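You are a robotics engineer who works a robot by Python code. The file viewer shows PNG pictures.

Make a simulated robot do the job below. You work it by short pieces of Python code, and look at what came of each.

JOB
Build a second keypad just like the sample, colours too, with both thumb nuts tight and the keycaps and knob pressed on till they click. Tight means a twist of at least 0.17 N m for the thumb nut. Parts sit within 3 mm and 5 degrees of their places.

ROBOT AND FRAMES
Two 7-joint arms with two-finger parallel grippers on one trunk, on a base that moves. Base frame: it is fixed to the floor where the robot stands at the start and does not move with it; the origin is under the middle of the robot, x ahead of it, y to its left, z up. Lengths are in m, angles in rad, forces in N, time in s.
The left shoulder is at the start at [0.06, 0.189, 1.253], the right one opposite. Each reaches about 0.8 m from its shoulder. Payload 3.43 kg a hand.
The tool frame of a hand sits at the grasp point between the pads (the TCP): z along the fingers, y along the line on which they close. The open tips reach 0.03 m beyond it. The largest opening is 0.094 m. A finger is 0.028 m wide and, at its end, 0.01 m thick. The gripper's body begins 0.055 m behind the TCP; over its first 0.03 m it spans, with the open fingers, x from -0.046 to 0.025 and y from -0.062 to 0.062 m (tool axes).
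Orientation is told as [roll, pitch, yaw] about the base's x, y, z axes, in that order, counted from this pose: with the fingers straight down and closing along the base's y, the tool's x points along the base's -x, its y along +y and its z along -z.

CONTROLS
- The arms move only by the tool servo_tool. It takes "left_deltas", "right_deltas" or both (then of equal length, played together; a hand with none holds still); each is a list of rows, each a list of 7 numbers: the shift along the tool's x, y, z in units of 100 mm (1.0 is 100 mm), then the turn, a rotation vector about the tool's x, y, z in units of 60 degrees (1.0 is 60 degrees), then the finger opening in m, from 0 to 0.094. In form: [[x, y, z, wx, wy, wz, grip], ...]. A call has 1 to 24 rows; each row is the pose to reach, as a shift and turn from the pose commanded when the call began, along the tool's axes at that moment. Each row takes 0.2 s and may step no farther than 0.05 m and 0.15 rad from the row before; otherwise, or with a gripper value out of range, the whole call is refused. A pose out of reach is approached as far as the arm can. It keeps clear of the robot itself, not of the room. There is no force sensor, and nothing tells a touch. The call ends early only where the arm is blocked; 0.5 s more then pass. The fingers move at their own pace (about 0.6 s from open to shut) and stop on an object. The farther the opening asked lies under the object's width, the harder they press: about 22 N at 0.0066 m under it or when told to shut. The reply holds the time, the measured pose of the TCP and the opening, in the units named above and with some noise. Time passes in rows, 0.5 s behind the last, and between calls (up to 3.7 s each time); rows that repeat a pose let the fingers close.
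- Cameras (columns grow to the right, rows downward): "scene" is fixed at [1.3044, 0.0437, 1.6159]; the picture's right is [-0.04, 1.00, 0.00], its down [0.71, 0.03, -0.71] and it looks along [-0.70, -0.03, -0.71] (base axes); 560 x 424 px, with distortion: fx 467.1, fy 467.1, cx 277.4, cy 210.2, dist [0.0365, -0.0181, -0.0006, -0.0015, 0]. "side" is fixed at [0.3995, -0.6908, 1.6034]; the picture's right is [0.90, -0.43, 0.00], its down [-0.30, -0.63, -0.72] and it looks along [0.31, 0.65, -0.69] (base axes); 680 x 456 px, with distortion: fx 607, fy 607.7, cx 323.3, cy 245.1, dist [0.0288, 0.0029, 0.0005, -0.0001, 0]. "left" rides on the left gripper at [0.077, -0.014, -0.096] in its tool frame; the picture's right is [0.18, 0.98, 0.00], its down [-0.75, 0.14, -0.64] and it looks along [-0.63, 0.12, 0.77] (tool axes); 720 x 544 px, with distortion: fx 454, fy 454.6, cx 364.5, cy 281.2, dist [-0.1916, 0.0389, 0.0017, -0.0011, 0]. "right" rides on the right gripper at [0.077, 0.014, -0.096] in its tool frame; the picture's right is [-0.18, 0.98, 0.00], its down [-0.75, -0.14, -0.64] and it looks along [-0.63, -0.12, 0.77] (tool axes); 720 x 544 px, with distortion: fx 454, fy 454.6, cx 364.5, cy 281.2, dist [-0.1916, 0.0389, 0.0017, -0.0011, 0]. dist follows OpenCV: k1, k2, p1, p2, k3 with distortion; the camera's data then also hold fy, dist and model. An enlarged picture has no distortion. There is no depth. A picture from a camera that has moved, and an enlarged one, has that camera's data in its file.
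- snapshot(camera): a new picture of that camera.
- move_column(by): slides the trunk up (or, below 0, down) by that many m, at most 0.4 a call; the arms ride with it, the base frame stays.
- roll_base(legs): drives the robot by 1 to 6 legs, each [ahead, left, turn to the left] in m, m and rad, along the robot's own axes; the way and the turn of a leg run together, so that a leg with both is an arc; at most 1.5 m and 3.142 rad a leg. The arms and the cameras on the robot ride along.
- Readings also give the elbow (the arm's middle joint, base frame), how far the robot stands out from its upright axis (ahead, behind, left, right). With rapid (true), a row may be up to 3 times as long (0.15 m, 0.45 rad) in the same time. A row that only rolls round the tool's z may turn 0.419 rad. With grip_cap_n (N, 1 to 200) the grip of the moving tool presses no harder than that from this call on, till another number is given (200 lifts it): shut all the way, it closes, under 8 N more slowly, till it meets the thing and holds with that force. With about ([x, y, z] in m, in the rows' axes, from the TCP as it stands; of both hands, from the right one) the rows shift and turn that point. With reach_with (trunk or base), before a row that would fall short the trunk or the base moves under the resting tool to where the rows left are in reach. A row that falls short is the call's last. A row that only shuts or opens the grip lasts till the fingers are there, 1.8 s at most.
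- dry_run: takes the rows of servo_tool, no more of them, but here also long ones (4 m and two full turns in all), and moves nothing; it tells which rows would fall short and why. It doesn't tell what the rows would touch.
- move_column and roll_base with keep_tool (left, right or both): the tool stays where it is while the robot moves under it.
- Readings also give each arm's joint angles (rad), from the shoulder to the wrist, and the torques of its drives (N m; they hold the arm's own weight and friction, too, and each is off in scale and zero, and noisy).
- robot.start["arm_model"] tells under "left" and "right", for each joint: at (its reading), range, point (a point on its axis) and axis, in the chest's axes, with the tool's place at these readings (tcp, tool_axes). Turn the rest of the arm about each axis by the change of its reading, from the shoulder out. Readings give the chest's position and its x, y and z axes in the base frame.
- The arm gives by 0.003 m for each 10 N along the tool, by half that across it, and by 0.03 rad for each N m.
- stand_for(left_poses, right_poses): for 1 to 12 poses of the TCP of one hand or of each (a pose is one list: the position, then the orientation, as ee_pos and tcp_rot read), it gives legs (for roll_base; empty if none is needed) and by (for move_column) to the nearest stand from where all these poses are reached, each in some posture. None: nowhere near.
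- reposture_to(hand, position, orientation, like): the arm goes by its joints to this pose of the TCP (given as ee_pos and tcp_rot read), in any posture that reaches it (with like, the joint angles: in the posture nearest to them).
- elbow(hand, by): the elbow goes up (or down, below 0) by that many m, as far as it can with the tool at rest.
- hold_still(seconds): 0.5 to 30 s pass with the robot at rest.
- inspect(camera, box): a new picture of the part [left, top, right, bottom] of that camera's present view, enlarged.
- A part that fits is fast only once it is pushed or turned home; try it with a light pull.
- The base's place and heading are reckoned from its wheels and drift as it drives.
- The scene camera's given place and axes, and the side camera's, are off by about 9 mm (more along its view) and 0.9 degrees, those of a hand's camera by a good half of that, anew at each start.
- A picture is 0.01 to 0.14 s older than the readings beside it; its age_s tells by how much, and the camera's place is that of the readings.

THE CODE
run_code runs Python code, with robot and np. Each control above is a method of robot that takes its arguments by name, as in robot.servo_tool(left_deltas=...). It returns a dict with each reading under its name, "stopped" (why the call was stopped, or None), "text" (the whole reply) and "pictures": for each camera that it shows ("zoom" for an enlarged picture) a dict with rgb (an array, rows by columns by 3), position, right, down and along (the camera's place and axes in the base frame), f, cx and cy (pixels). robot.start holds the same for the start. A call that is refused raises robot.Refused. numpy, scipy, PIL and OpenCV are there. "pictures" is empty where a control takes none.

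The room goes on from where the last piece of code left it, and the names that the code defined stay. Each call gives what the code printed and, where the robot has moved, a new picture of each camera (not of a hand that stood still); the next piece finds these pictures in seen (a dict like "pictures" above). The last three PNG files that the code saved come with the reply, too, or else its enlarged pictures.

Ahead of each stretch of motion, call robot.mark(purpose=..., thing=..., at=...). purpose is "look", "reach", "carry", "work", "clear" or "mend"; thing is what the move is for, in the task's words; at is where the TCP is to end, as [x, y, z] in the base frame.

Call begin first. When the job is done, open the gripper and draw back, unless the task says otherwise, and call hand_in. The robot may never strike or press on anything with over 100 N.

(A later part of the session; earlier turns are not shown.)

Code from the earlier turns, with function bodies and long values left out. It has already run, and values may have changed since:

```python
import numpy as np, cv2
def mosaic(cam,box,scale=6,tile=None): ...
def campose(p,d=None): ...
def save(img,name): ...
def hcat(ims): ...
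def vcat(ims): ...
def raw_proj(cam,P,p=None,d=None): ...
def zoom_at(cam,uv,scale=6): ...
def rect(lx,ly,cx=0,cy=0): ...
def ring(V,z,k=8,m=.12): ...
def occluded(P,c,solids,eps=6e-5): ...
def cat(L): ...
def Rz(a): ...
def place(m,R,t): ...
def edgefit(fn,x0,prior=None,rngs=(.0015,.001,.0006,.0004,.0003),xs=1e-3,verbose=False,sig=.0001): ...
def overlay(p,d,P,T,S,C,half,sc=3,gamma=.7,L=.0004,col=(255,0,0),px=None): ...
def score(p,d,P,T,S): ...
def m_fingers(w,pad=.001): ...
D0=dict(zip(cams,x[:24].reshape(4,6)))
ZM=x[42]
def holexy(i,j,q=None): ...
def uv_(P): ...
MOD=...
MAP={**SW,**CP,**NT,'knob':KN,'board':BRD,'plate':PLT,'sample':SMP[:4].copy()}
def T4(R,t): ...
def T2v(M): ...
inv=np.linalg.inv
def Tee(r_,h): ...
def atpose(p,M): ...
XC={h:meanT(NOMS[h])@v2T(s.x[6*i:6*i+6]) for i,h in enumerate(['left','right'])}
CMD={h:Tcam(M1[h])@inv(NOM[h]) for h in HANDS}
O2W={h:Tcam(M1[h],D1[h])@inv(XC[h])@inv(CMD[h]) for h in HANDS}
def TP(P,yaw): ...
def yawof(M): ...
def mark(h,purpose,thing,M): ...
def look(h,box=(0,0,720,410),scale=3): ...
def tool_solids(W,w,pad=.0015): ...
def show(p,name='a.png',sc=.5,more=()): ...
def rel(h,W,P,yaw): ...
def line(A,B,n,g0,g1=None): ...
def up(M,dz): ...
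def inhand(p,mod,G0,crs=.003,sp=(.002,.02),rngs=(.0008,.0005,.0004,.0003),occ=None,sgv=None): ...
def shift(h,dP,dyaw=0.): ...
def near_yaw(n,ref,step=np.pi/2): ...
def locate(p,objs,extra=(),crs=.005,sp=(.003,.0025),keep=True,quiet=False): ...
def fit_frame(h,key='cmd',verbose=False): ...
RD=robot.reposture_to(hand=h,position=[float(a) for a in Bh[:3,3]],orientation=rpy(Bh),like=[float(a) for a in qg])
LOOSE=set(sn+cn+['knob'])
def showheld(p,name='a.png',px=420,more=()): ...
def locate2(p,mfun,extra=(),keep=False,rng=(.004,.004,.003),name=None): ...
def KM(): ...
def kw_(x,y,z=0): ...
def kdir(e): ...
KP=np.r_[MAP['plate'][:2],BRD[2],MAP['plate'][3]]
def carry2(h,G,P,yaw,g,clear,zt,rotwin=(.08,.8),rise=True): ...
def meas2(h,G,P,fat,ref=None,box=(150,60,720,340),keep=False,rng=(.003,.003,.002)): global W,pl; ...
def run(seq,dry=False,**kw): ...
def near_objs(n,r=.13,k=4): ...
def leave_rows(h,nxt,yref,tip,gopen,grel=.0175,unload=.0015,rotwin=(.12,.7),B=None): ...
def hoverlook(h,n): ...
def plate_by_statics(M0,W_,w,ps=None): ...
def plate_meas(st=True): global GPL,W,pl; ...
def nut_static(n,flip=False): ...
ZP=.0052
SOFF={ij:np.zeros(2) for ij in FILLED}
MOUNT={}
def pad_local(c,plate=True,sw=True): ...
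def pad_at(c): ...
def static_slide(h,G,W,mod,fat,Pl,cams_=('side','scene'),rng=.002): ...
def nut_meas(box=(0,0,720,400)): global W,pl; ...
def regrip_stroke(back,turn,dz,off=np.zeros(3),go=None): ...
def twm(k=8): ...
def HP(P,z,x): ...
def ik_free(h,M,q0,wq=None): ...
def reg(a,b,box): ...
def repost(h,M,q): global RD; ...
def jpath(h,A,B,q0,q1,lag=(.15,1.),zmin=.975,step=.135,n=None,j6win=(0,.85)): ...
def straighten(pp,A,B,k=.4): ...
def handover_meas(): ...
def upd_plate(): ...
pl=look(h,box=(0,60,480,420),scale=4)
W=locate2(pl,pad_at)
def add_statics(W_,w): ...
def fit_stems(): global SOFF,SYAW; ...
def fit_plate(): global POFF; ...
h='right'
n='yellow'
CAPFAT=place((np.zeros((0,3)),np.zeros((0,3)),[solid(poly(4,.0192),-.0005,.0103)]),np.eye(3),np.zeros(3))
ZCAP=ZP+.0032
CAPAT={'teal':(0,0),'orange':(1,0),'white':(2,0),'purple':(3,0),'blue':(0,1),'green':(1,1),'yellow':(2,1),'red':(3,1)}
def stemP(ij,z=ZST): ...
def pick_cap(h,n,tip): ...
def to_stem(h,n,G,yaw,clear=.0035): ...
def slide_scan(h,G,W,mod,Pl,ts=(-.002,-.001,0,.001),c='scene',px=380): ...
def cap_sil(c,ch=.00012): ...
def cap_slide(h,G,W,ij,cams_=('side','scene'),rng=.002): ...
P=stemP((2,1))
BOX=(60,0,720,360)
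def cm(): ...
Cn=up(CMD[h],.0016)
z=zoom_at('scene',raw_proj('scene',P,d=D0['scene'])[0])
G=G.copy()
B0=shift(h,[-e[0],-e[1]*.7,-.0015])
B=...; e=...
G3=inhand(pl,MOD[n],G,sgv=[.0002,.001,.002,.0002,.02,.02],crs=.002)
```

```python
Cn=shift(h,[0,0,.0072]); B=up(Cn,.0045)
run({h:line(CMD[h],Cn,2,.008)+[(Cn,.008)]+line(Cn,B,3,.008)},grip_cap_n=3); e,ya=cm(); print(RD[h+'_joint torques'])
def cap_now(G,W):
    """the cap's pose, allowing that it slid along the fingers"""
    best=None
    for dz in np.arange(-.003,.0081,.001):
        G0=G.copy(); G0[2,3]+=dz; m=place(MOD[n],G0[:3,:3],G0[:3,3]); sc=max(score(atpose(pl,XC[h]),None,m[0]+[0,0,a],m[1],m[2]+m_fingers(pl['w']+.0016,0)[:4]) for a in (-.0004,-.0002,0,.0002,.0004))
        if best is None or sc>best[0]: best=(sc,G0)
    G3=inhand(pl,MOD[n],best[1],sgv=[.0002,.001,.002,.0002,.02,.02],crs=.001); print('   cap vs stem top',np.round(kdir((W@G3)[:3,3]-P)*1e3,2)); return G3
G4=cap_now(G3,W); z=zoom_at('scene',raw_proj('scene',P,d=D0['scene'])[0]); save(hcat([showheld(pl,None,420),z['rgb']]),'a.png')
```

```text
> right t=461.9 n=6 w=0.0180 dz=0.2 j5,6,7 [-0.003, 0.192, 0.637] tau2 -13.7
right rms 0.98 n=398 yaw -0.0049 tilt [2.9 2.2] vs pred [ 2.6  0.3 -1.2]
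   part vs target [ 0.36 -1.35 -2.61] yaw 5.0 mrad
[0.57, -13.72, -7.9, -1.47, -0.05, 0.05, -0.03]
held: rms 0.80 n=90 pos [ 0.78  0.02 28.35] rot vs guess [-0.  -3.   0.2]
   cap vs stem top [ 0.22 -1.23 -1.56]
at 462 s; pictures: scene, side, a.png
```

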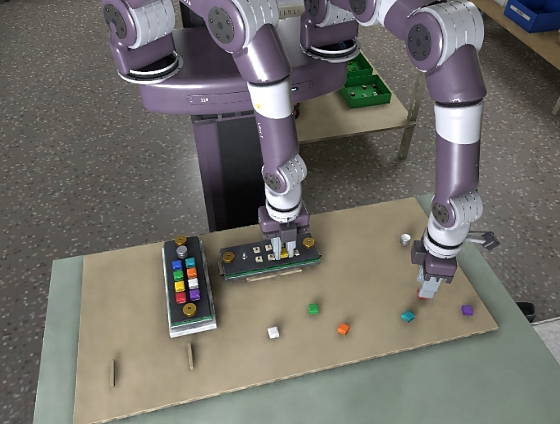

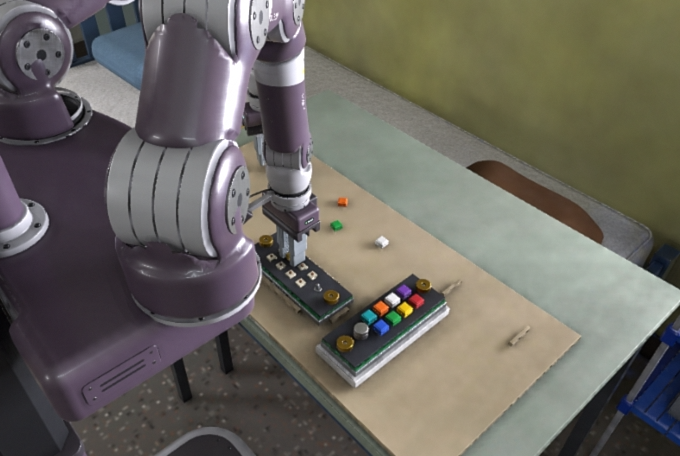

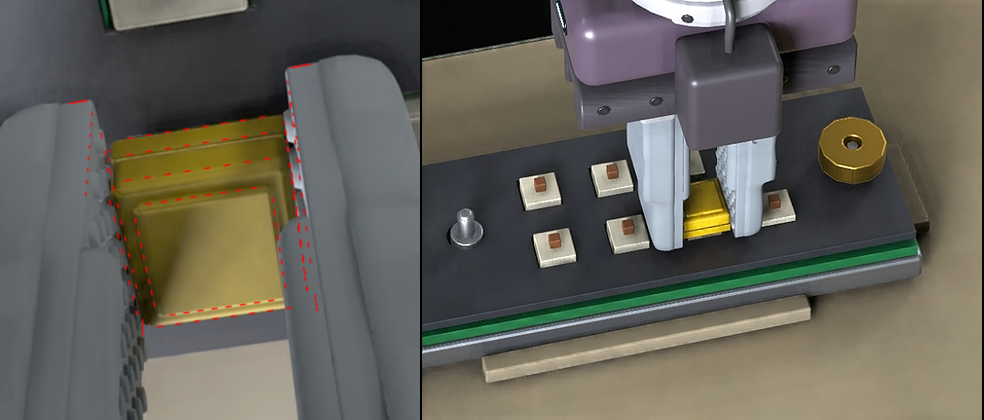

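```python
def cap_pose(h,ij,W,p,z0s=(-.0033,-.0025,-.0017,-.0009,0,.001),G=None,cams_=('side','scene'),name=None):
    """place of a cap over its stem, from hand and fixed cameras together"""
    S=tool_solids(W,RD[h+'_width']+.001,.0005); P=stemP(ij); R=Rz(KP[3]+.004); held=place(CAPFAT,R,P-[0,0,.002])[2]; Z=[]
    for c in cams_:
        z=zoom_at(c,raw_proj(c,kw_(*holexy(*ij)[:2],.014),d=D0[c])[0]); cp=campose(z,D0[c])[1]; kp=pad_at(cp)
        xp=edgefit(lambda x:[(z,D0[c],kp[0]+np.r_[x,0],kp[1],list(kp[2])+S+held)],np.zeros(2),lambda x:x/.001,rngs=(.001,.0006,.0004)); m=place(MOD['yellow'],R,np.zeros(3))
        v=~occluded(m[0]+P-[0,0,.0025],cp,S+list(kp[2])+place(MOD['yellow'],R,P-[0,0,.0025])[2]); Z.append((z,D0[c],np.r_[xp,0],m[0][v],m[1][v]))
    q=atpose(p,W@XC[h]); kp=pad_at(q['position']); v=~occluded(m[0]+P-[0,0,.0025],q['position'],tool_solids(W,RD[h+'_width']+.0016,0)+list(kp[2])+place(MOD['yellow'],R,P-[0,0,.0025])[2])
    Z.append((q,None,np.zeros(3),m[0][v],m[1][v])); Z=[z for z in Z if len(z[3])>3]
    fn=lambda x:[(z,d,P_+P+o+Rz(KP[3])@x,T_,[]) for z,d,o,P_,T_ in Z]
    # on the hand camera's ray first, then along it
    cand=[]
    for z0 in z0s:
        b=max((score(*fn(np.array([a,b_,z0]))[-1]),a,b_) for a in np.arange(-.003,.0031,.0003) for b_ in np.arange(-.003,.0031,.0003))
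        x=edgefit(lambda x:fn(np.r_[x,z0])[-1:],np.array(b[1:]),lambda x:x/.003,rngs=(.0004,.0003)); x=np.r_[x,z0]; cand.append((sum(score(*f) for f in fn(x)[:-1]),x))
    print('   ',[(np.round(x*1e3,1).tolist(),round(float(s),1)) for s,x in cand])
    x=edgefit(fn,max(cand,key=lambda a:a[0])[1],lambda x:x/.01,rngs=(.0004,.0003)); print('   cap foot vs stem top',np.round(x*1e3,2),'rms %.2f'%edgefit.last['rms'],edgefit.last['n'])
    return x,hcat([overlay(*f,P+[0,0,.001],.017,px=400,L=.0002) for f in fn(x)])
x,im=cap_pose(h,(2,1),W,pl); save(im,'a.png')
```

```text
[([0.2, 0.3, -3.3], 12.1), ([0.2, -0.5, -2.5], 13.5), ([0.3, -1.1, -1.7], 11.2), ([0.2, -1.6, -0.9], 10.7), ([0.2, -2.1, 0.0], 11.5), ([0.2, -2.7, 1.0], 9.6)]
   cap foot vs stem top [ 0.26 -0.69 -2.5 ] rms 1.10 [20, 51, 87]
at 462 s; pictures: a.png
```

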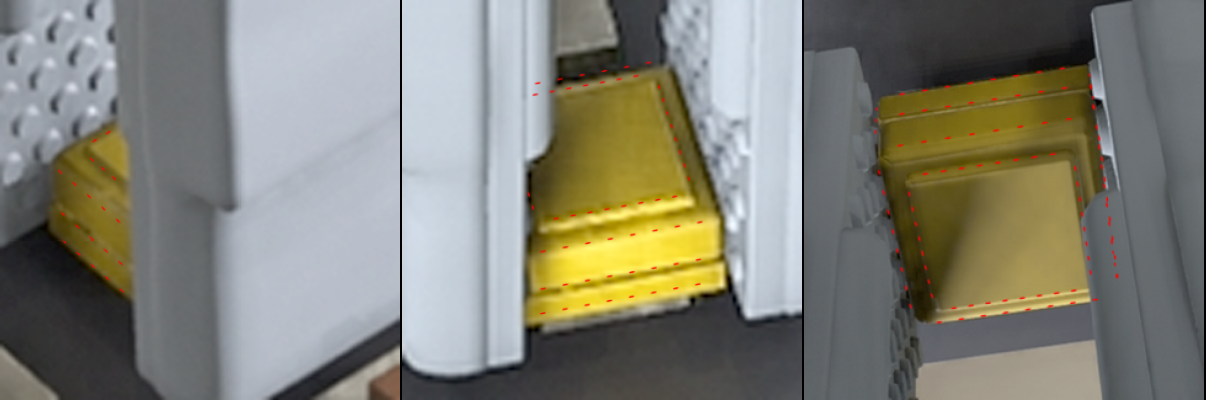

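```python
def mount_cap(n): ij=CAPAT[n]; MOUNT[n]=((MOD[n][0][MOD[n][0][:,2]>.005],MOD[n][1][MOD[n][0][:,2]>.005],MOD[n][2]),.004,np.r_[holexy(*ij)[:2]+SOFF[ij],ZCAP],ij)
def leave_cap(h,nxt,yref,tip=.0015,grel=.023,B=None,gopen=.027):
    s=leave_rows(h,nxt,yref,tip,gopen,grel=grel,unload=-.0003,B=B); s=s[1:]
    k0=next(i for i,(M,g) in enumerate(s) if (O2W[h]@M)[2,3]>.884); return [(M,gopen if i>k0 else grel) for i,(M,g) in enumerate(s)]
s=leave_cap(h,'white',0.); mark(h,'reach','the white keycap',up(s[-1][0],-.025)); run({h:s},grip_cap_n=200)
# the yellow cap against the sample's caps, by the same measure
def cap_heights(names,W_=None,show_=True):
    S=tool_solids(W_,.03) if W_ is not None else []; out=[]
    ps={'side':mosaic('side',[255,225,360,320]),'scene':mosaic('scene',[215,218,328,282])}; R=Rz(KP[3]+.004); offs={}
    for c,p in ps.items():
        kp=pad_local((inv(KM())@np.r_[campose(p,D0[c])[1],1])[:3]); kp=place(kp,KM()[:3,:3],KM()[:3,3]); offs[c]=kp
    for nm in names:
        P=stemP(CAPAT[nm],ZP); Z=[]
        for c,p in ps.items():
            cp=campose(p,D0[c])[1]; m=place(MOD[nm],R,np.zeros(3)); v=~occluded(m[0]+P+[0,0,.0032],cp,S+list(offs[c][2])+place(MOD[nm],R,P+[0,0,.0032])[2]); Z.append((p,D0[c],m[0][v],m[1][v]))
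        fn=lambda x:[(p,d,P_+P+Rz(KP[3])@x,T_,[]) for p,d,P_,T_ in Z if len(P_)>3]
        x=edgefit(fn,np.array([0,0,.0032]),lambda x:x/.01,rngs=(.0007,.0005,.0004)); print(nm,'foot over plate, and offset',np.round(x*1e3,2),'rms %.2f'%edgefit.last['rms'],edgefit.last['n'])
        out.append(hcat([overlay(*f,P+[0,0,.008],.017,px=300,L=.0002) for f in fn(x)]))
    return out
mount_cap('yellow'); save(vcat(cap_heights(['yellow'],O2W[h]@CMD[h])),'a.png')
```

```text
> right t=464.5 n=9 w=0.0271 dz=0.7 j5,6,7 [0.002, 0.571, 0.281] tau2 -15.1
yellow foot over plate, and offset [-0.56 -0.02  2.59] rms 1.19 [97, 36]
at 465 s; pictures: scene, right, side, a.png
```

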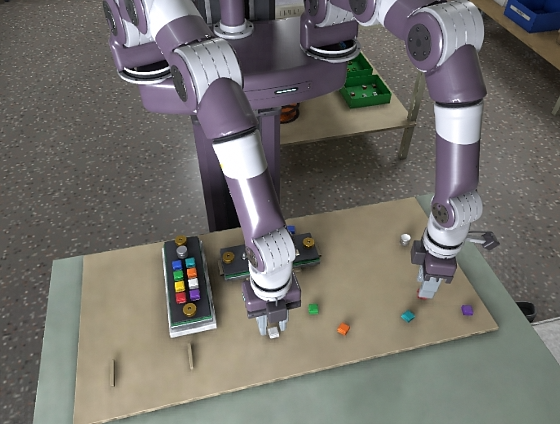

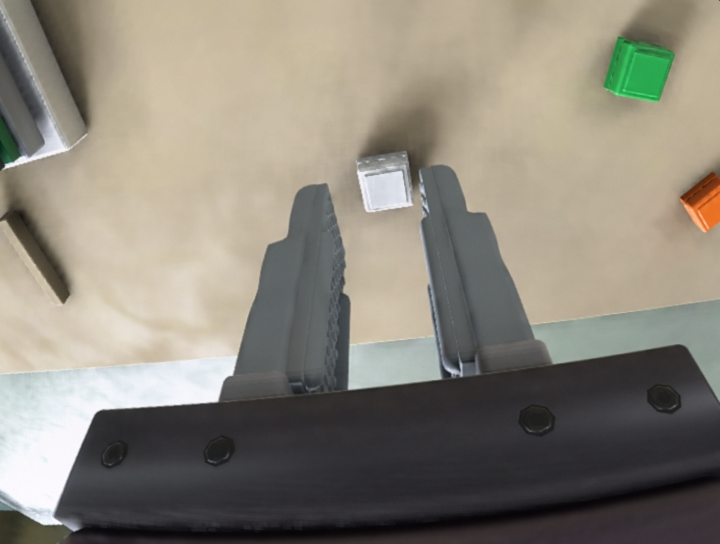

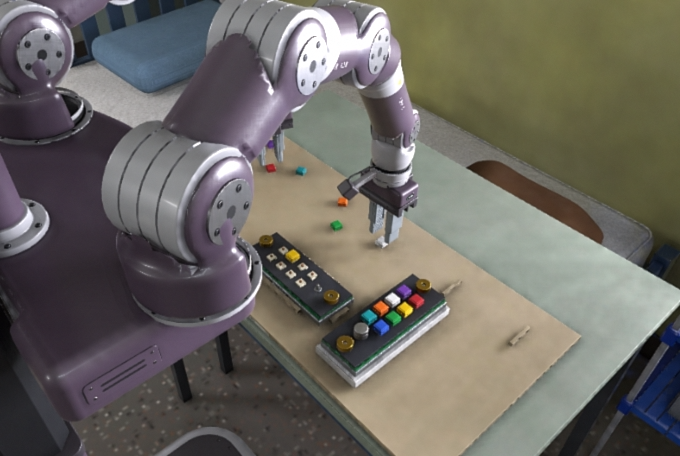

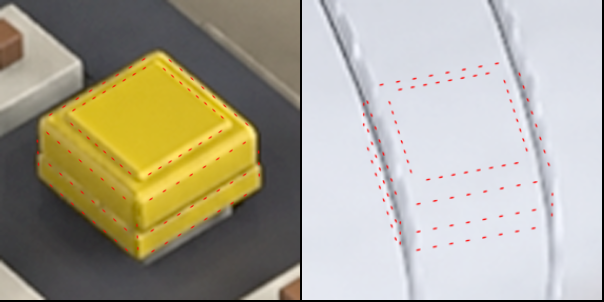

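```python
def pick_cap(h,n,tip,**kw):
    p,Wh=hoverlook(h,n); B=rel(h,Wh,MAP[n][:3]+[0,0,.03+tip],near_yaw(n,yawof(Wh)))
    mark(h,'reach','the %s keycap'%n,B); run({h:line(CMD[h],B,3,.025)+[(B,.025),(B,.008)]},**kw); O2W[h]=fit_frame(h)[0]
    if not .016<RD[h+'_width']<.0188: raise RuntimeError('grip width %.4f'%RD[h+'_width'])
    pg=look(h,box=(0,0,720,400)); Wg=locate(pg,[n]+near_objs(n,.2,5),crs=.003,keep=False)
    G0=inv(Wg)@T4(Rz(MAP[n][3]),MAP[n][:3]); a=np.arctan2(G0[1,0],G0[0,0]); G0[:3,:3]=Rz(np.round(a/(np.pi/2))*np.pi/2)@np.diag([1,-1,-1.])
    G=inhand(pg,MOD[n],G0,sgv=[.002,.002,.00002,.0002,.0002,.01],crs=.002); G=inhand(pg,MOD[n],G,sgv=[.003,.003,.001,.0002,.0002,.01],crs=0)
    LOOSE.discard(n); return G
def to_stem(h,n,G,yaw,clear=.0035,slide=('side','scene')):
    global P
    P=stemP(CAPAT[n]); seq,B=carry2(h,G,P,yaw,.008,clear,.905+max(0,G[2,3]-.03),rotwin=(.08,.7))
    mark(h,'carry','the %s keycap onto its switch stem'%n,up(B,-.006)); run({h:seq})
    e,ya=meas2(h,G,P,CAPFAT,ref=pad_at,box=BOX,keep=True,rng=(.004,.004,.003))
    G=inhand(pl,MOD[n],G,sgv=[.002,.002,.0005,.0002,.0002,.01],crs=.001); ims=[showheld(pl,None,360)]
    try:
        G2,im=cap_slide(h,G,W,CAPAT[n],cams_=slide,rng=.0008); ims.append(im); G=G.copy(); G[:3,3]=(G[:3,3]+G2[:3,3])/2
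    except Exception as ex: print('   no static view',ex)
    print('   over the stem',np.round(kdir((W@G)[:3,3]-P)*1e3,2)); return G,hcat(ims)
def enter_cap(h,n,G,depth=.002):
    e=(W@G)[:3,3]-P; ya=(np.arctan2((W@G)[1,0],(W@G)[0,0])-KP[3]-.004+np.pi/4)%(np.pi/2)-np.pi/4; ya=ya if abs(ya)>.025 else 0.
    for k in range(3):
        if np.abs(kdir(e)[:2]).max()>.0022:
            B=shift(h,[-e[0],-e[1],.0016-e[2]],-ya); ya=0.; run({h:line(CMD[h],B,2,.008)}); e,_=meas2(h,G,P,CAPFAT,ref=pad_at,box=BOX)
        B0=shift(h,[-e[0],-e[1],min(0,.0012-e[2])],-ya); B=shift(h,[-e[0],-e[1],-depth-e[2]],-ya); ya=0.
        run({h:[(B0,.008),(B0,.008)]+line(B0,B,2,.008)}); e,_=meas2(h,G,P,CAPFAT,ref=pad_at,box=BOX)
        if e[2]<-.0009 and np.abs(kdir(e)[:2]).max()<.0014: return e
        raise RuntimeError('not entered')
def press_cap(h,n,G,e,over=.0068):
    mark(h,'work','press the %s keycap on till it clicks, and try it with a light pull'%n,up(CMD[h],-.002))
    B=shift(h,[-e[0]*.6,-e[1]*.6,-.0033-e[2]-over]); run({h:line(CMD[h],B,3,.008)}); e,_=meas2(h,G,P,CAPFAT,ref=pad_at,box=BOX); z1=W[2,3]; G3=cap_now(G,W); dz=-T2v(inv(CMD[h])@Tee(RD,h))[2]
    Cn=shift(h,[0,0,dz+.0005]); B=up(Cn,.0052)
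    run({h:line(CMD[h],Cn,2,.008)+[(Cn,.008)]+line(Cn,B,3,.008)},grip_cap_n=3); meas2(h,G,P,CAPFAT,ref=pad_at,box=BOX); print('   hand rose %.2f'%((W[2,3]-z1)*1e3))
    return cap_pose(h,CAPAT[n],W,pl)
n='white'; G=pick_cap(h,n,.0018); G,im=to_stem(h,n,G,KP[3]+np.pi/2); save(im,'a.png'); e=enter_cap(h,n,G); x,im=press_cap(h,n,G,e); save(im,'b.png')
```

```text
right fit rms 1.03 n=280 tool [0.8542 0.0093 0.8694] yaw-TH 0.0217 tilt [-0.6 -0.2] vs pred [ 0.17 -0.13  0.78] [-0.7 -0.8  0.9]
held: rms 1.16 n=86 pos [-0.86  2.52 56.27] rot vs guess [-0.   0.  16.5]
 > right t=465.9 n=5 w=0.0173 dz=1.9 j5,6,7 [-0.002, 0.576, 0.3] tau2 -16.0
right fit rms 1.03 n=210 tool [0.8545 0.0125 0.8446] yaw-TH 0.0108 tilt [-2.6  5.1] vs pred [ 0.97  0.5  -0.73] [1.8 0.  1.1]
held: rms 0.93 n=87 pos [ 0.31 -0.32 31.53] rot vs guess [-0.  -0.  16.6]
held: rms 0.77 n=81 pos [ 0.87 -0.33 30.62] rot vs guess [ 0.  -0.   0.5]
 > right t=468.2 n=9 w=0.0173 dz=0.5 j5,6,7 [0.009, 0.14, 0.668] tau2 -11.7
right rms 1.05 n=299 yaw -0.0045 tilt [2.9 1.4] vs pred [ 2.   1.5 -0.5]
   part vs target [-0.06  1.08  2.91] yaw -13.1 mrad
held: rms 0.83 n=93 pos [ 1.11 -0.3  30.24] rot vs guess [-0.  -0.  -6.5]
   statics: slide 0.97 [14, 37] rms 1.03 grip [ 0.59 -0.36 31.05] scores [14. 13. 13. 14. 15.]
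   over the stem [-0.06  1.1   2.88]
 > right t=469.3 n=4 w=0.0173 dz=-0.5 j5,6,7 [0.007, 0.133, 0.67] tau2 -11.7
right rms 1.04 n=270 yaw -0.0033 tilt [3.7 1.3] vs pred [ 1.8  1.4 -0.6]
   part vs target [ 0.43 -0.22 -1.53] yaw -5.5 mrad
 > right t=470.4 n=3 w=0.0173 dz=-5.5 j5,6,7 [0.0, 0.148, 0.677] tau2 -6.7
right rms 1.08 n=267 yaw -0.0029 tilt [3.3 0. ] vs pred [ 1.7  0.4 -0.6]
   part vs target [-0.02 -0.13 -3.34] yaw -5.0 mrad
held: rms 0.83 n=94 pos [ 0.87 -0.28 30.41] rot vs guess [  0.1 -10.9  -3.5]
   cap vs stem top [-0.06 -0.15 -3.1 ]
 > right t=471.8 n=6 w=0.0176 dz=1.5 j5,6,7 [0.0, 0.147, 0.688] tau2 -12.3
right rms 1.10 n=259 yaw -0.0121 tilt [ 1.1 -1.5] vs pred [ 2.   0.7 -1.5]
   part vs target [ 0.29 -0.11 -0.62] yaw -14.2 mrad
   hand rose 2.71
    [([-0.1, -0.0, -3.3], 12.6), ([-0.0, -0.5, -2.5], 13.2), ([0.1, -0.9, -1.7], 11.0), ([-0.3, -1.4, -0.9], 10.5), ([-0.2, -1.9, 0.0], 11.3), ([-0.2, -2.6, 1.0], 9.9)]
   cap foot vs stem top [ 0.08 -0.5  -2.5 ] rms 1.12 [24, 54, 97]
at 472 s; pictures: scene, right, side, a.png, b.png
```

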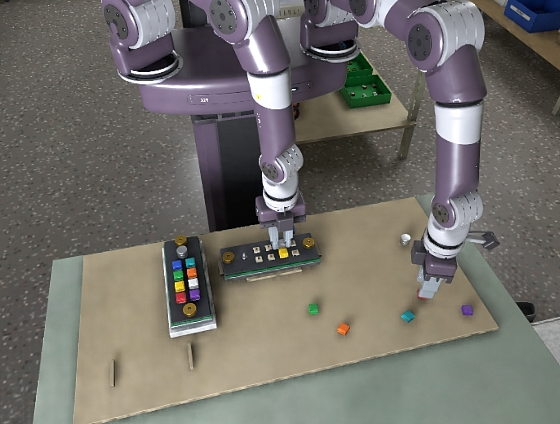

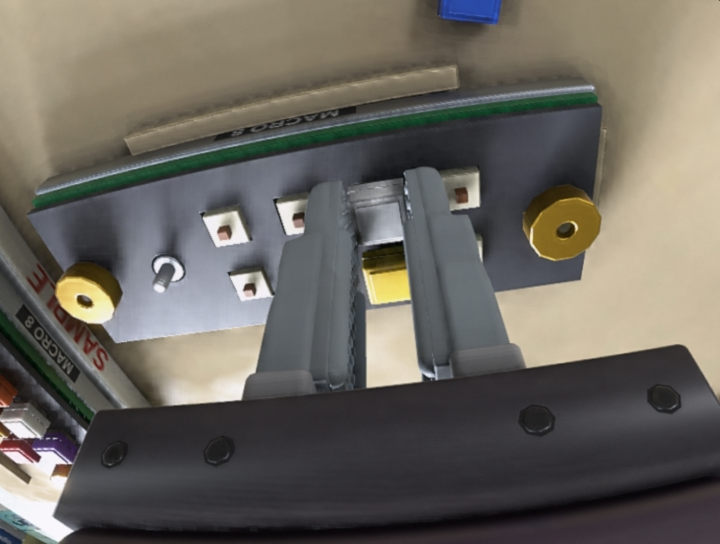

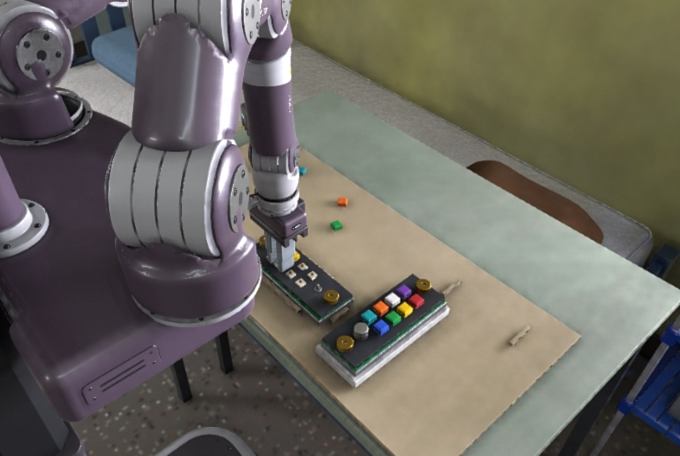

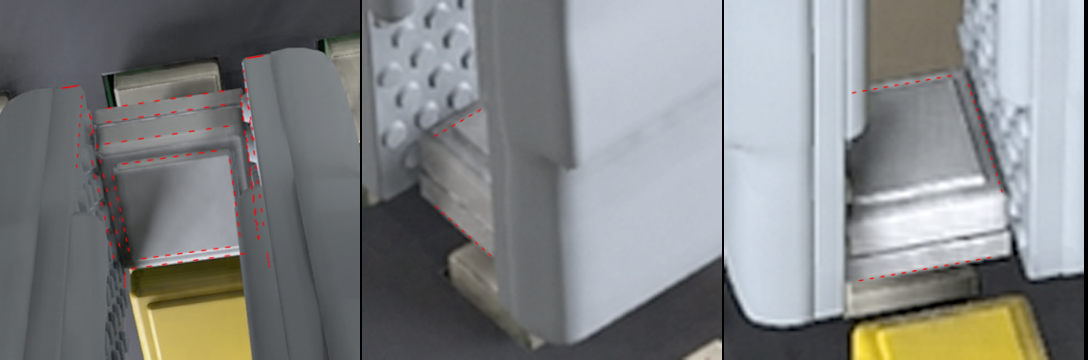

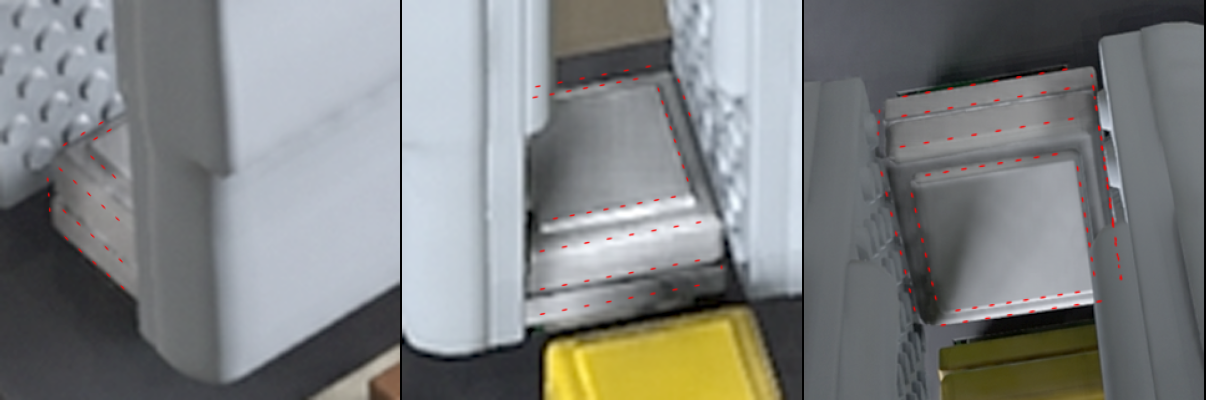

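```python
mount_cap('white'); s=leave_cap(h,'blue',0.); print(run({h:s},dry=True)['text'][:200]); mark(h,'reach','the blue keycap',up(s[-1][0],-.025)); run({h:s},grip_cap_n=200)
p=look(h,box=(0,0,720,400)); Wh=locate2(p,pad_at,rng=(.004,.004,.003)); q=atpose(p,p['meas'])
G0=inv(Wh)@T4(Rz(MAP['blue'][3]),MAP['blue'][:3]); Gb=inhand(p,MOD['blue'],G0,sgv=[.002,.002,.00002,.0002,.0002,.05],crs=.003,occ=m_fingers(p['w'],.001)); Mb=Wh@Gb; print(uv_(Mb[:3,3]),uv_(MAP['blue'][:3]))
Wt=TP(np.r_[Mb[:2,3],ZM+.03],yawof(Wh)); fp=place((*cat([ring(rect(.028,.01,0,s_*.0175),.03,10,.02) for s_ in (1,-1)]),[]),Wt[:3,:3],Wt[:3,3]); show(p,'a.png',more=[fp])
```

```text
every row is in reach
 > right t=473.6 n=6 w=0.0270 dz=0.7 j5,6,7 [-0.035, 0.103, 1.164] tau2 -12.0
right rms 0.82 n=81 yaw -0.2446 tilt [-1.3 -3.8] vs pred [ 2.3 -1.3  0.4]
held: rms 1.09 n=85 pos [ 1.28  1.99 57.42] rot vs guess [ 0.  -0.   5.4]
[ 0.5721 -0.1291  0.8131] [ 0.5732 -0.1293  0.8131]
at 474 s; pictures: scene, right, side, a.png
```

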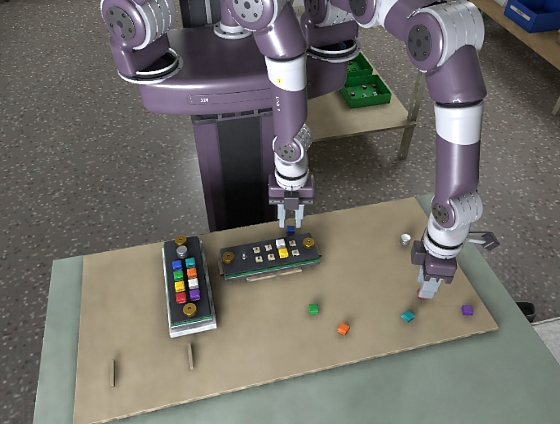

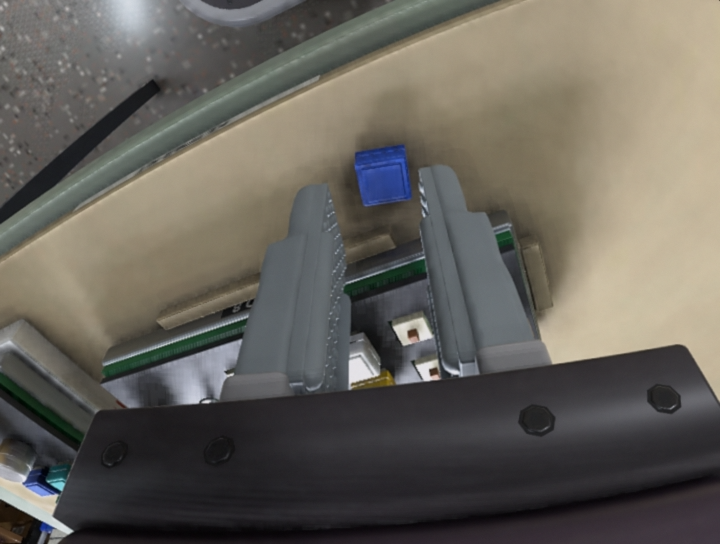

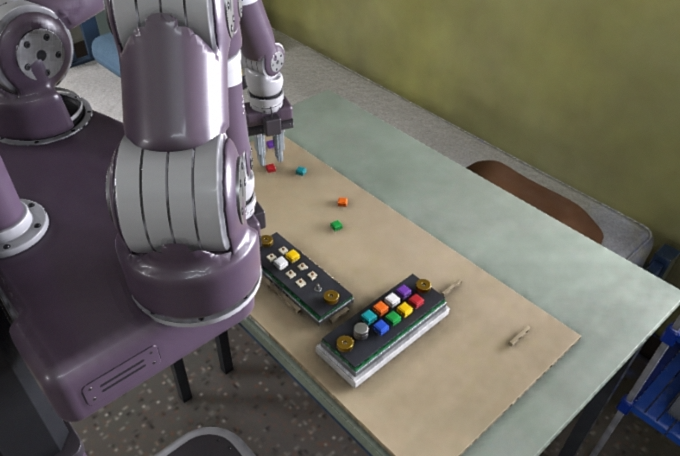

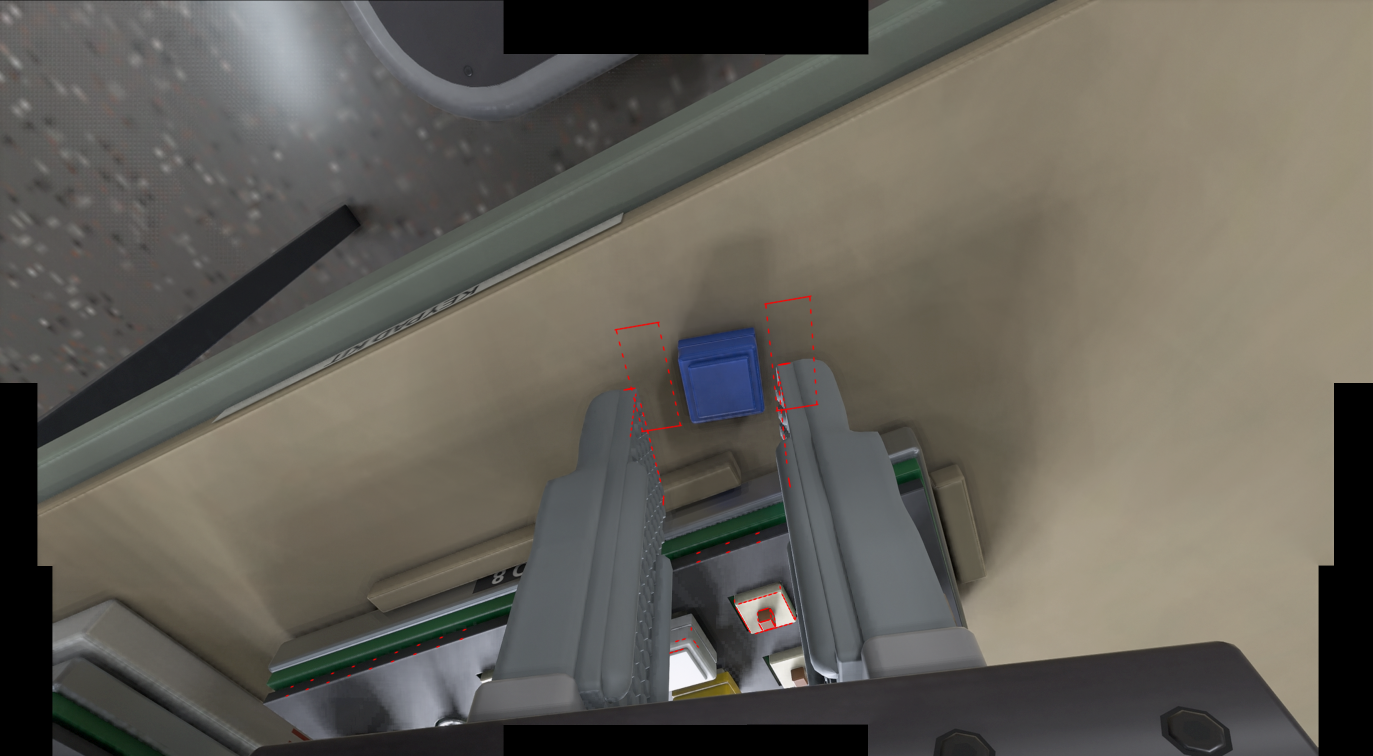

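```python
n='blue'; G=pick_cap(h,n,.0018); G,im=to_stem(h,n,G,KP[3]+np.pi/2); save(im,'a.png'); e=enter_cap(h,n,G); x,im=press_cap(h,n,G,e); save(im,'b.png')
```

```text
right fit rms 1.24 n=85 tool [0.5881 0.036  0.8696] yaw-TH -0.2496 tilt [-1.6 -3.2] vs pred [ 4.02 -1.33 -0.55] [-0.2 -0.3 -0.1]
held: rms 1.07 n=85 pos [ 1.76  2.21 56.46] rot vs guess [ 0.  -0.   2.5]
   lone part: z by picture 0.8696, by readings 0.8692
 > right t=475.1 n=5 w=0.0174 dz=-2.4 j5,6,7 [0.016, 0.082, 1.129] tau2 -11.8
right fit rms 0.97 n=62 tool [0.5861 0.0378 0.8454] yaw-TH -0.2579 tilt [0.3 0.6] vs pred [ 2.66 -0.52 -1.21] [ 0.  -0.1 -0.2]
held: rms 0.92 n=98 pos [-0.35 -0.25 32.27] rot vs guess [-0.  -0.  -2.7]
held: rms 0.94 n=98 pos [-0.45 -0.26 32.43] rot vs guess [-0. -0. -0.]
 > right t=476.9 n=7 w=0.0174 dz=1.7 j5,6,7 [0.019, 0.122, 0.482] tau2 -11.9
right rms 1.00 n=481 yaw -0.0103 tilt [5.7 1.2] vs pred [ 3.4  1.4 -1.3]
   part vs target [1.09 1.18 1.41] yaw 0.9 mrad
held: rms 0.89 n=93 pos [-0.62 -0.29 32.58] rot vs guess [-0.  -0.   4.7]
   statics: slide -1.26 [14, 40] rms 1.47 grip [ 0.05 -0.21 31.52] scores [16. 14. 12. 12. 11.]
   over the stem [1.08 1.01 1.79]
 > right t=478.2 n=4 w=0.0174 dz=1.3 j5,6,7 [0.019, 0.117, 0.487] tau2 -11.0
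right rms 1.02 n=461 yaw -0.0099 tilt [5.4 1.1] vs pred [ 1.4  0.9 -1.9]
   part vs target [-0.1  -0.59 -1.22] yaw -3.4 mrad
 > right t=478.9 n=3 w=0.0174 dz=-6.5 j5,6,7 [0.014, 0.117, 0.49] tau2 -6.5
right rms 1.01 n=456 yaw -0.0094 tilt [ 5.6 -1.8] vs pred [ 1.5  1.4 -1. ]
   part vs target [-0.05  0.05 -3.72] yaw -2.9 mrad
held: rms 0.89 n=94 pos [-0.44 -0.27 32.25] rot vs guess [-0.  -4.7 -4.2]
   cap vs stem top [-0.03  0.21 -3.92]
 > right t=480.4 n=6 w=0.0177 dz=-0.6 j5,6,7 [0.009, 0.122, 0.497] tau2 -11.0
right rms 1.02 n=475 yaw -0.0102 tilt [ 5.7 -0.6] vs pred [1.5 0.8 0.1]
   part vs target [-0.27  0.03  3.09] yaw -3.7 mrad
   hand rose 6.81
    [([-0.6, 0.4, -3.3], 11.5), ([-0.6, -0.1, -2.5], 12.4), ([-0.8, -0.6, -1.7], 11.6), ([-0.8, -1.0, -0.9], 11.0), ([-0.9, -1.6, 0.0], 11.0), ([-0.8, -2.0, 1.0], 10.2)]
   cap foot vs stem top [-0.6  -0.22 -2.43] rms 1.14 [26, 61, 97]
at 480 s; pictures: scene, right, side, a.png, b.png
```

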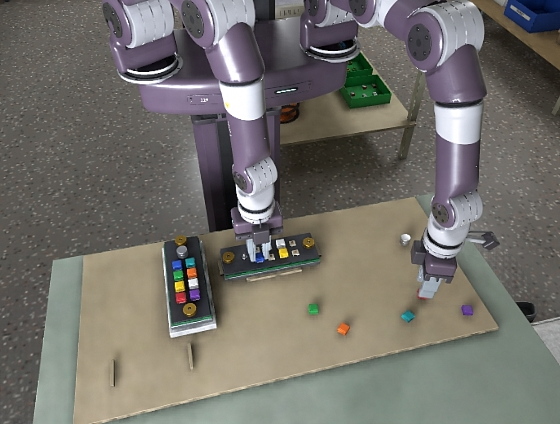

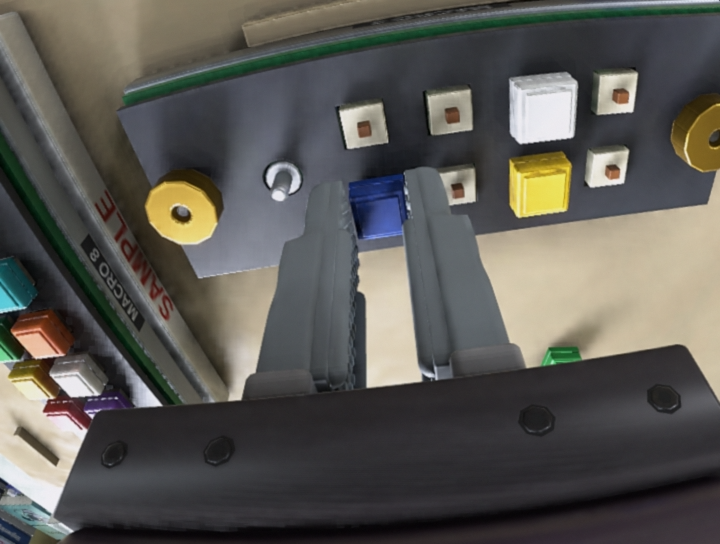

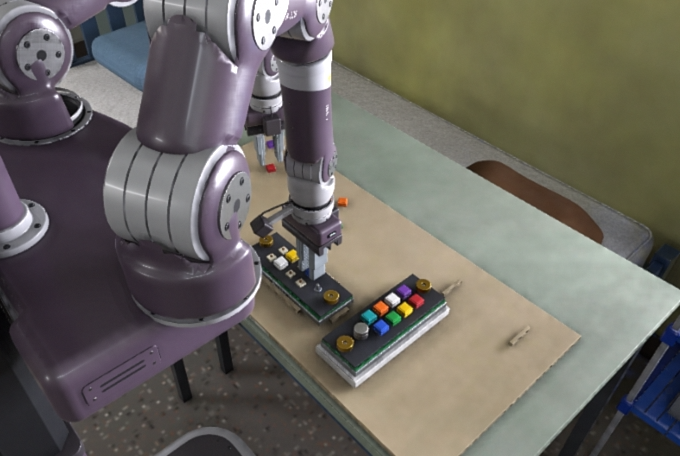

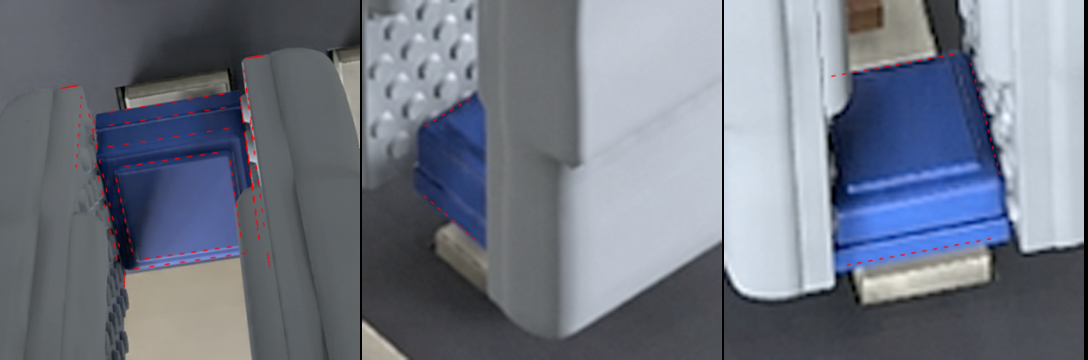

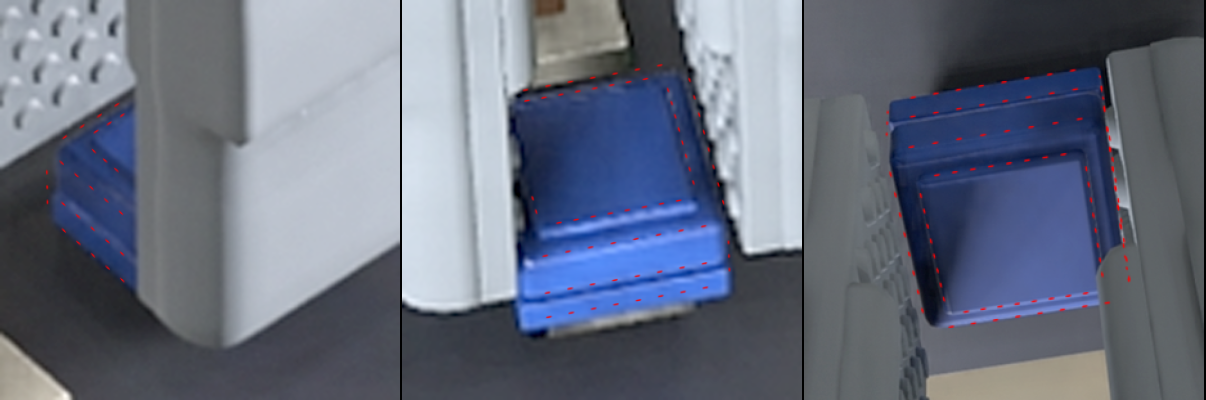

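```python
mount_cap('blue'); s=leave_cap(h,'green',0.); mark(h,'reach','the green keycap',up(s[-1][0],-.025)); run({h:s},grip_cap_n=200)
n='green'; G=pick_cap(h,n,.0018); G,im=to_stem(h,n,G,KP[3],clear=.004,slide=('side',)); save(im,'a.png'); show(pl,'b.png')
```

```text
> right t=482.7 n=8 w=0.0267 dz=-1.0 j5,6,7 [-0.002, 0.595, 0.73] tau2 -15.3
right fit rms 0.97 n=149 tool [0.7968 0.0879 0.8707] yaw-TH -0.2198 tilt [ 0.7 -2. ] vs pred [ 0.82  0.04 -0.21] [ 0.1 -0.  -0. ]
held: rms 1.02 n=96 pos [-0.6   1.55 57.58] rot vs guess [-0.  -0.  -3.4]
 > right t=484.1 n=5 w=0.0176 dz=-0.2 j5,6,7 [-0.003, 0.602, 0.733] tau2 -16.3
right fit rms 1.00 n=133 tool [0.7967 0.09   0.8454] yaw-TH -0.2176 tilt [-5.3  0.8] vs pred [-0.03 -1.11  1.29] [-0.   0.2  1.1]
held: rms 1.00 n=93 pos [-0.62 -0.17 32.33] rot vs guess [-0.   0.   0.6]
held: rms 0.96 n=92 pos [-1.02 -0.16 33.01] rot vs guess [-0.   0.  -3.4]
 > right t=487.5 n=15 w=0.0177 dz=-0.1 j5,6,7 [0.016, 0.168, 2.133] tau2 -12.6
right rms 0.91 n=322 yaw -1.5820 tilt [-0.7  8.2] vs pred [-0.2 -1.1 -2.1]
   part vs target [-0.48 -0.31  3.1 ] yaw 0.1 mrad
held: rms 0.93 n=89 pos [ 0.08 -0.11 30.99] rot vs guess [-0.  -0.   3.9]
   statics: slide -0.49 [23] rms 1.45 grip [ 0.34 -0.08 30.58] scores [6. 6. 5. 4. 3.]
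   over the stem [-1.71 -0.23  5.32]
at 487 s; pictures: scene, right, side, a.png, b.png
```

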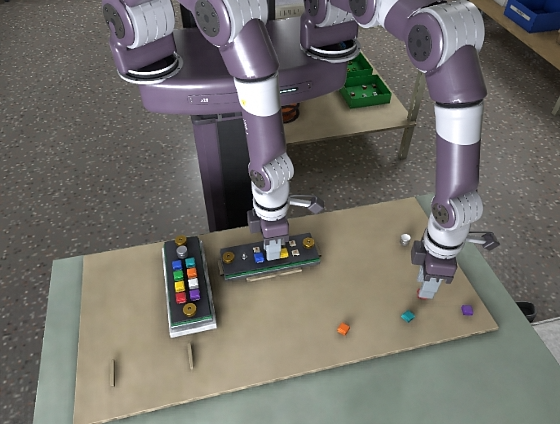

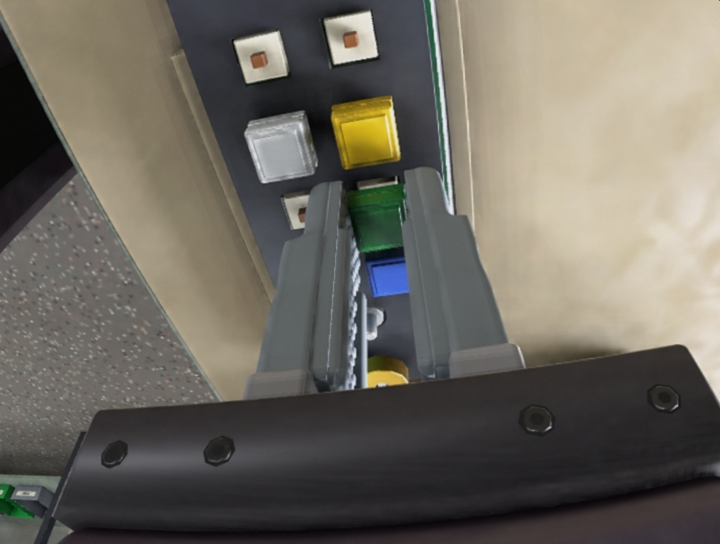

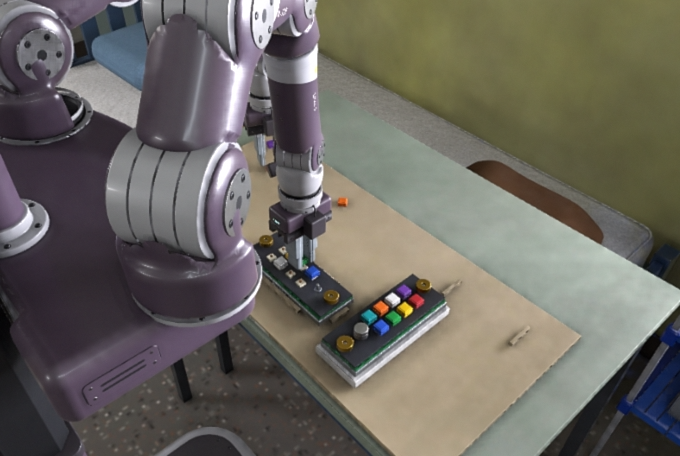

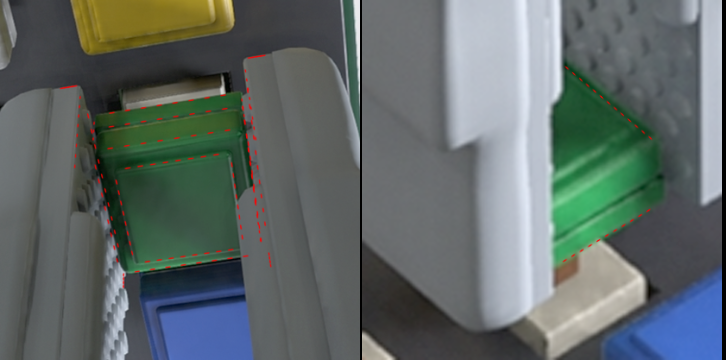

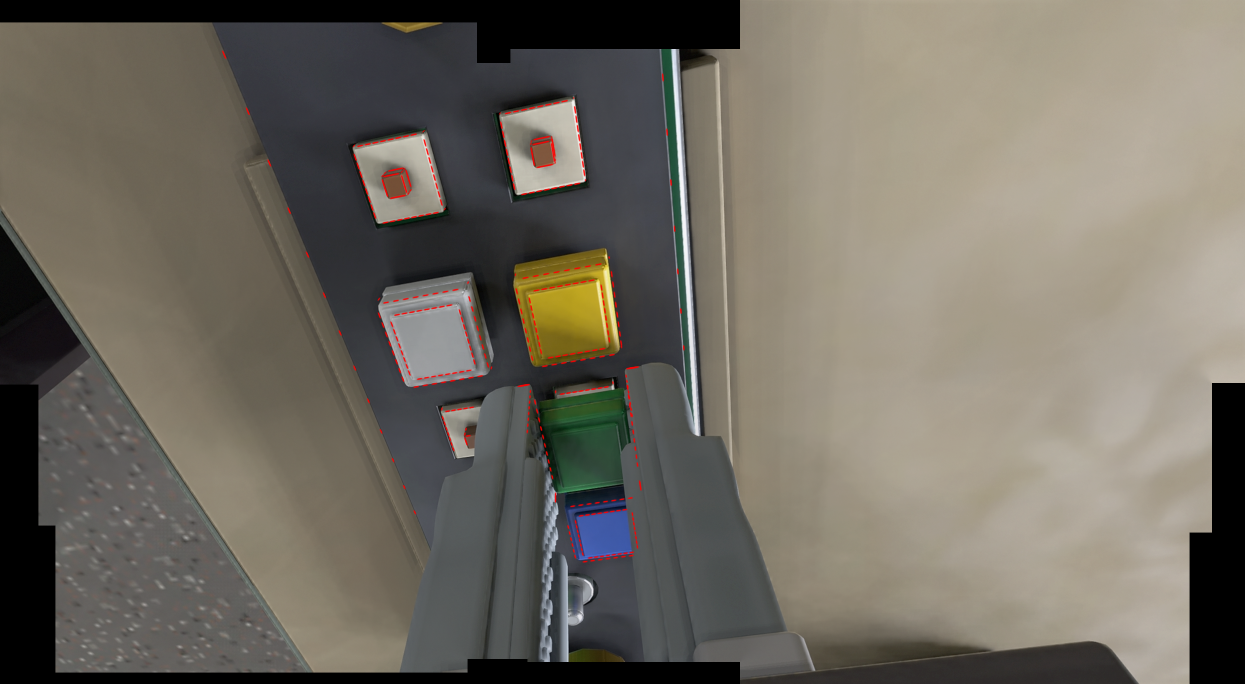

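```python
def slideG(h,G,z):
    r=(G@[0,0,.005,1])[:3]-XC[h][:3,3]; G=G.copy(); G[:3,3]+=r/r[2]*(z-G[2,3]); return G
G=slideG(h,G,.0311); e=enter_cap(h,n,G); x,im=press_cap(h,n,G,e); save(im,'b.png')
```

```text
> right t=488.7 n=4 w=0.0177 dz=1.1 j5,6,7 [0.019, 0.157, 2.121] tau2 -11.8
right rms 0.92 n=311 yaw -1.5813 tilt [2.7 7.4] vs pred [ 1.5 -0.6 -1.2]
   part vs target [ 0.84 -0.2  -2.19] yaw -3.1 mrad
 > right t=489.5 n=3 w=0.0177 dz=-4.8 j5,6,7 [0.021, 0.161, 2.119] tau2 -7.7
right rms 0.98 n=321 yaw -1.5803 tilt [-1.4  6.4] vs pred [ 1.4 -0.7 -1.8]
   part vs target [ 0.14  0.02 -3.75] yaw -2.1 mrad
held: rms 0.76 n=90 pos [ 0.44 -0.11 30.37] rot vs guess [  0.  -10.4  -2.5]
   cap vs stem top [-0.29  0.03 -3.03]
 > right t=490.8 n=6 w=0.0181 dz=0.6 j5,6,7 [0.012, 0.162, 2.129] tau2 -13.4
right rms 0.95 n=317 yaw -1.5812 tilt [-0.8  7.5] vs pred [ 1.2 -1.3 -1.1]
   part vs target [ 0.54  0.18 -0.17] yaw -3.0 mrad
   hand rose 3.59
    [([-0.1, 0.4, -3.3], 5.4), ([-0.6, 0.4, -2.5], 5.3), ([-1.1, 0.4, -1.7], 4.6), ([-1.6, 0.4, -0.9], 4.8), ([-2.1, 0.4, 0.0], 4.4), ([-2.7, 0.4, 1.0], 4.7)]
   cap foot vs stem top [-0.22  0.38 -3.2 ] rms 0.88 [39, 95]
at 491 s; pictures: scene, right, side, b.png
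```

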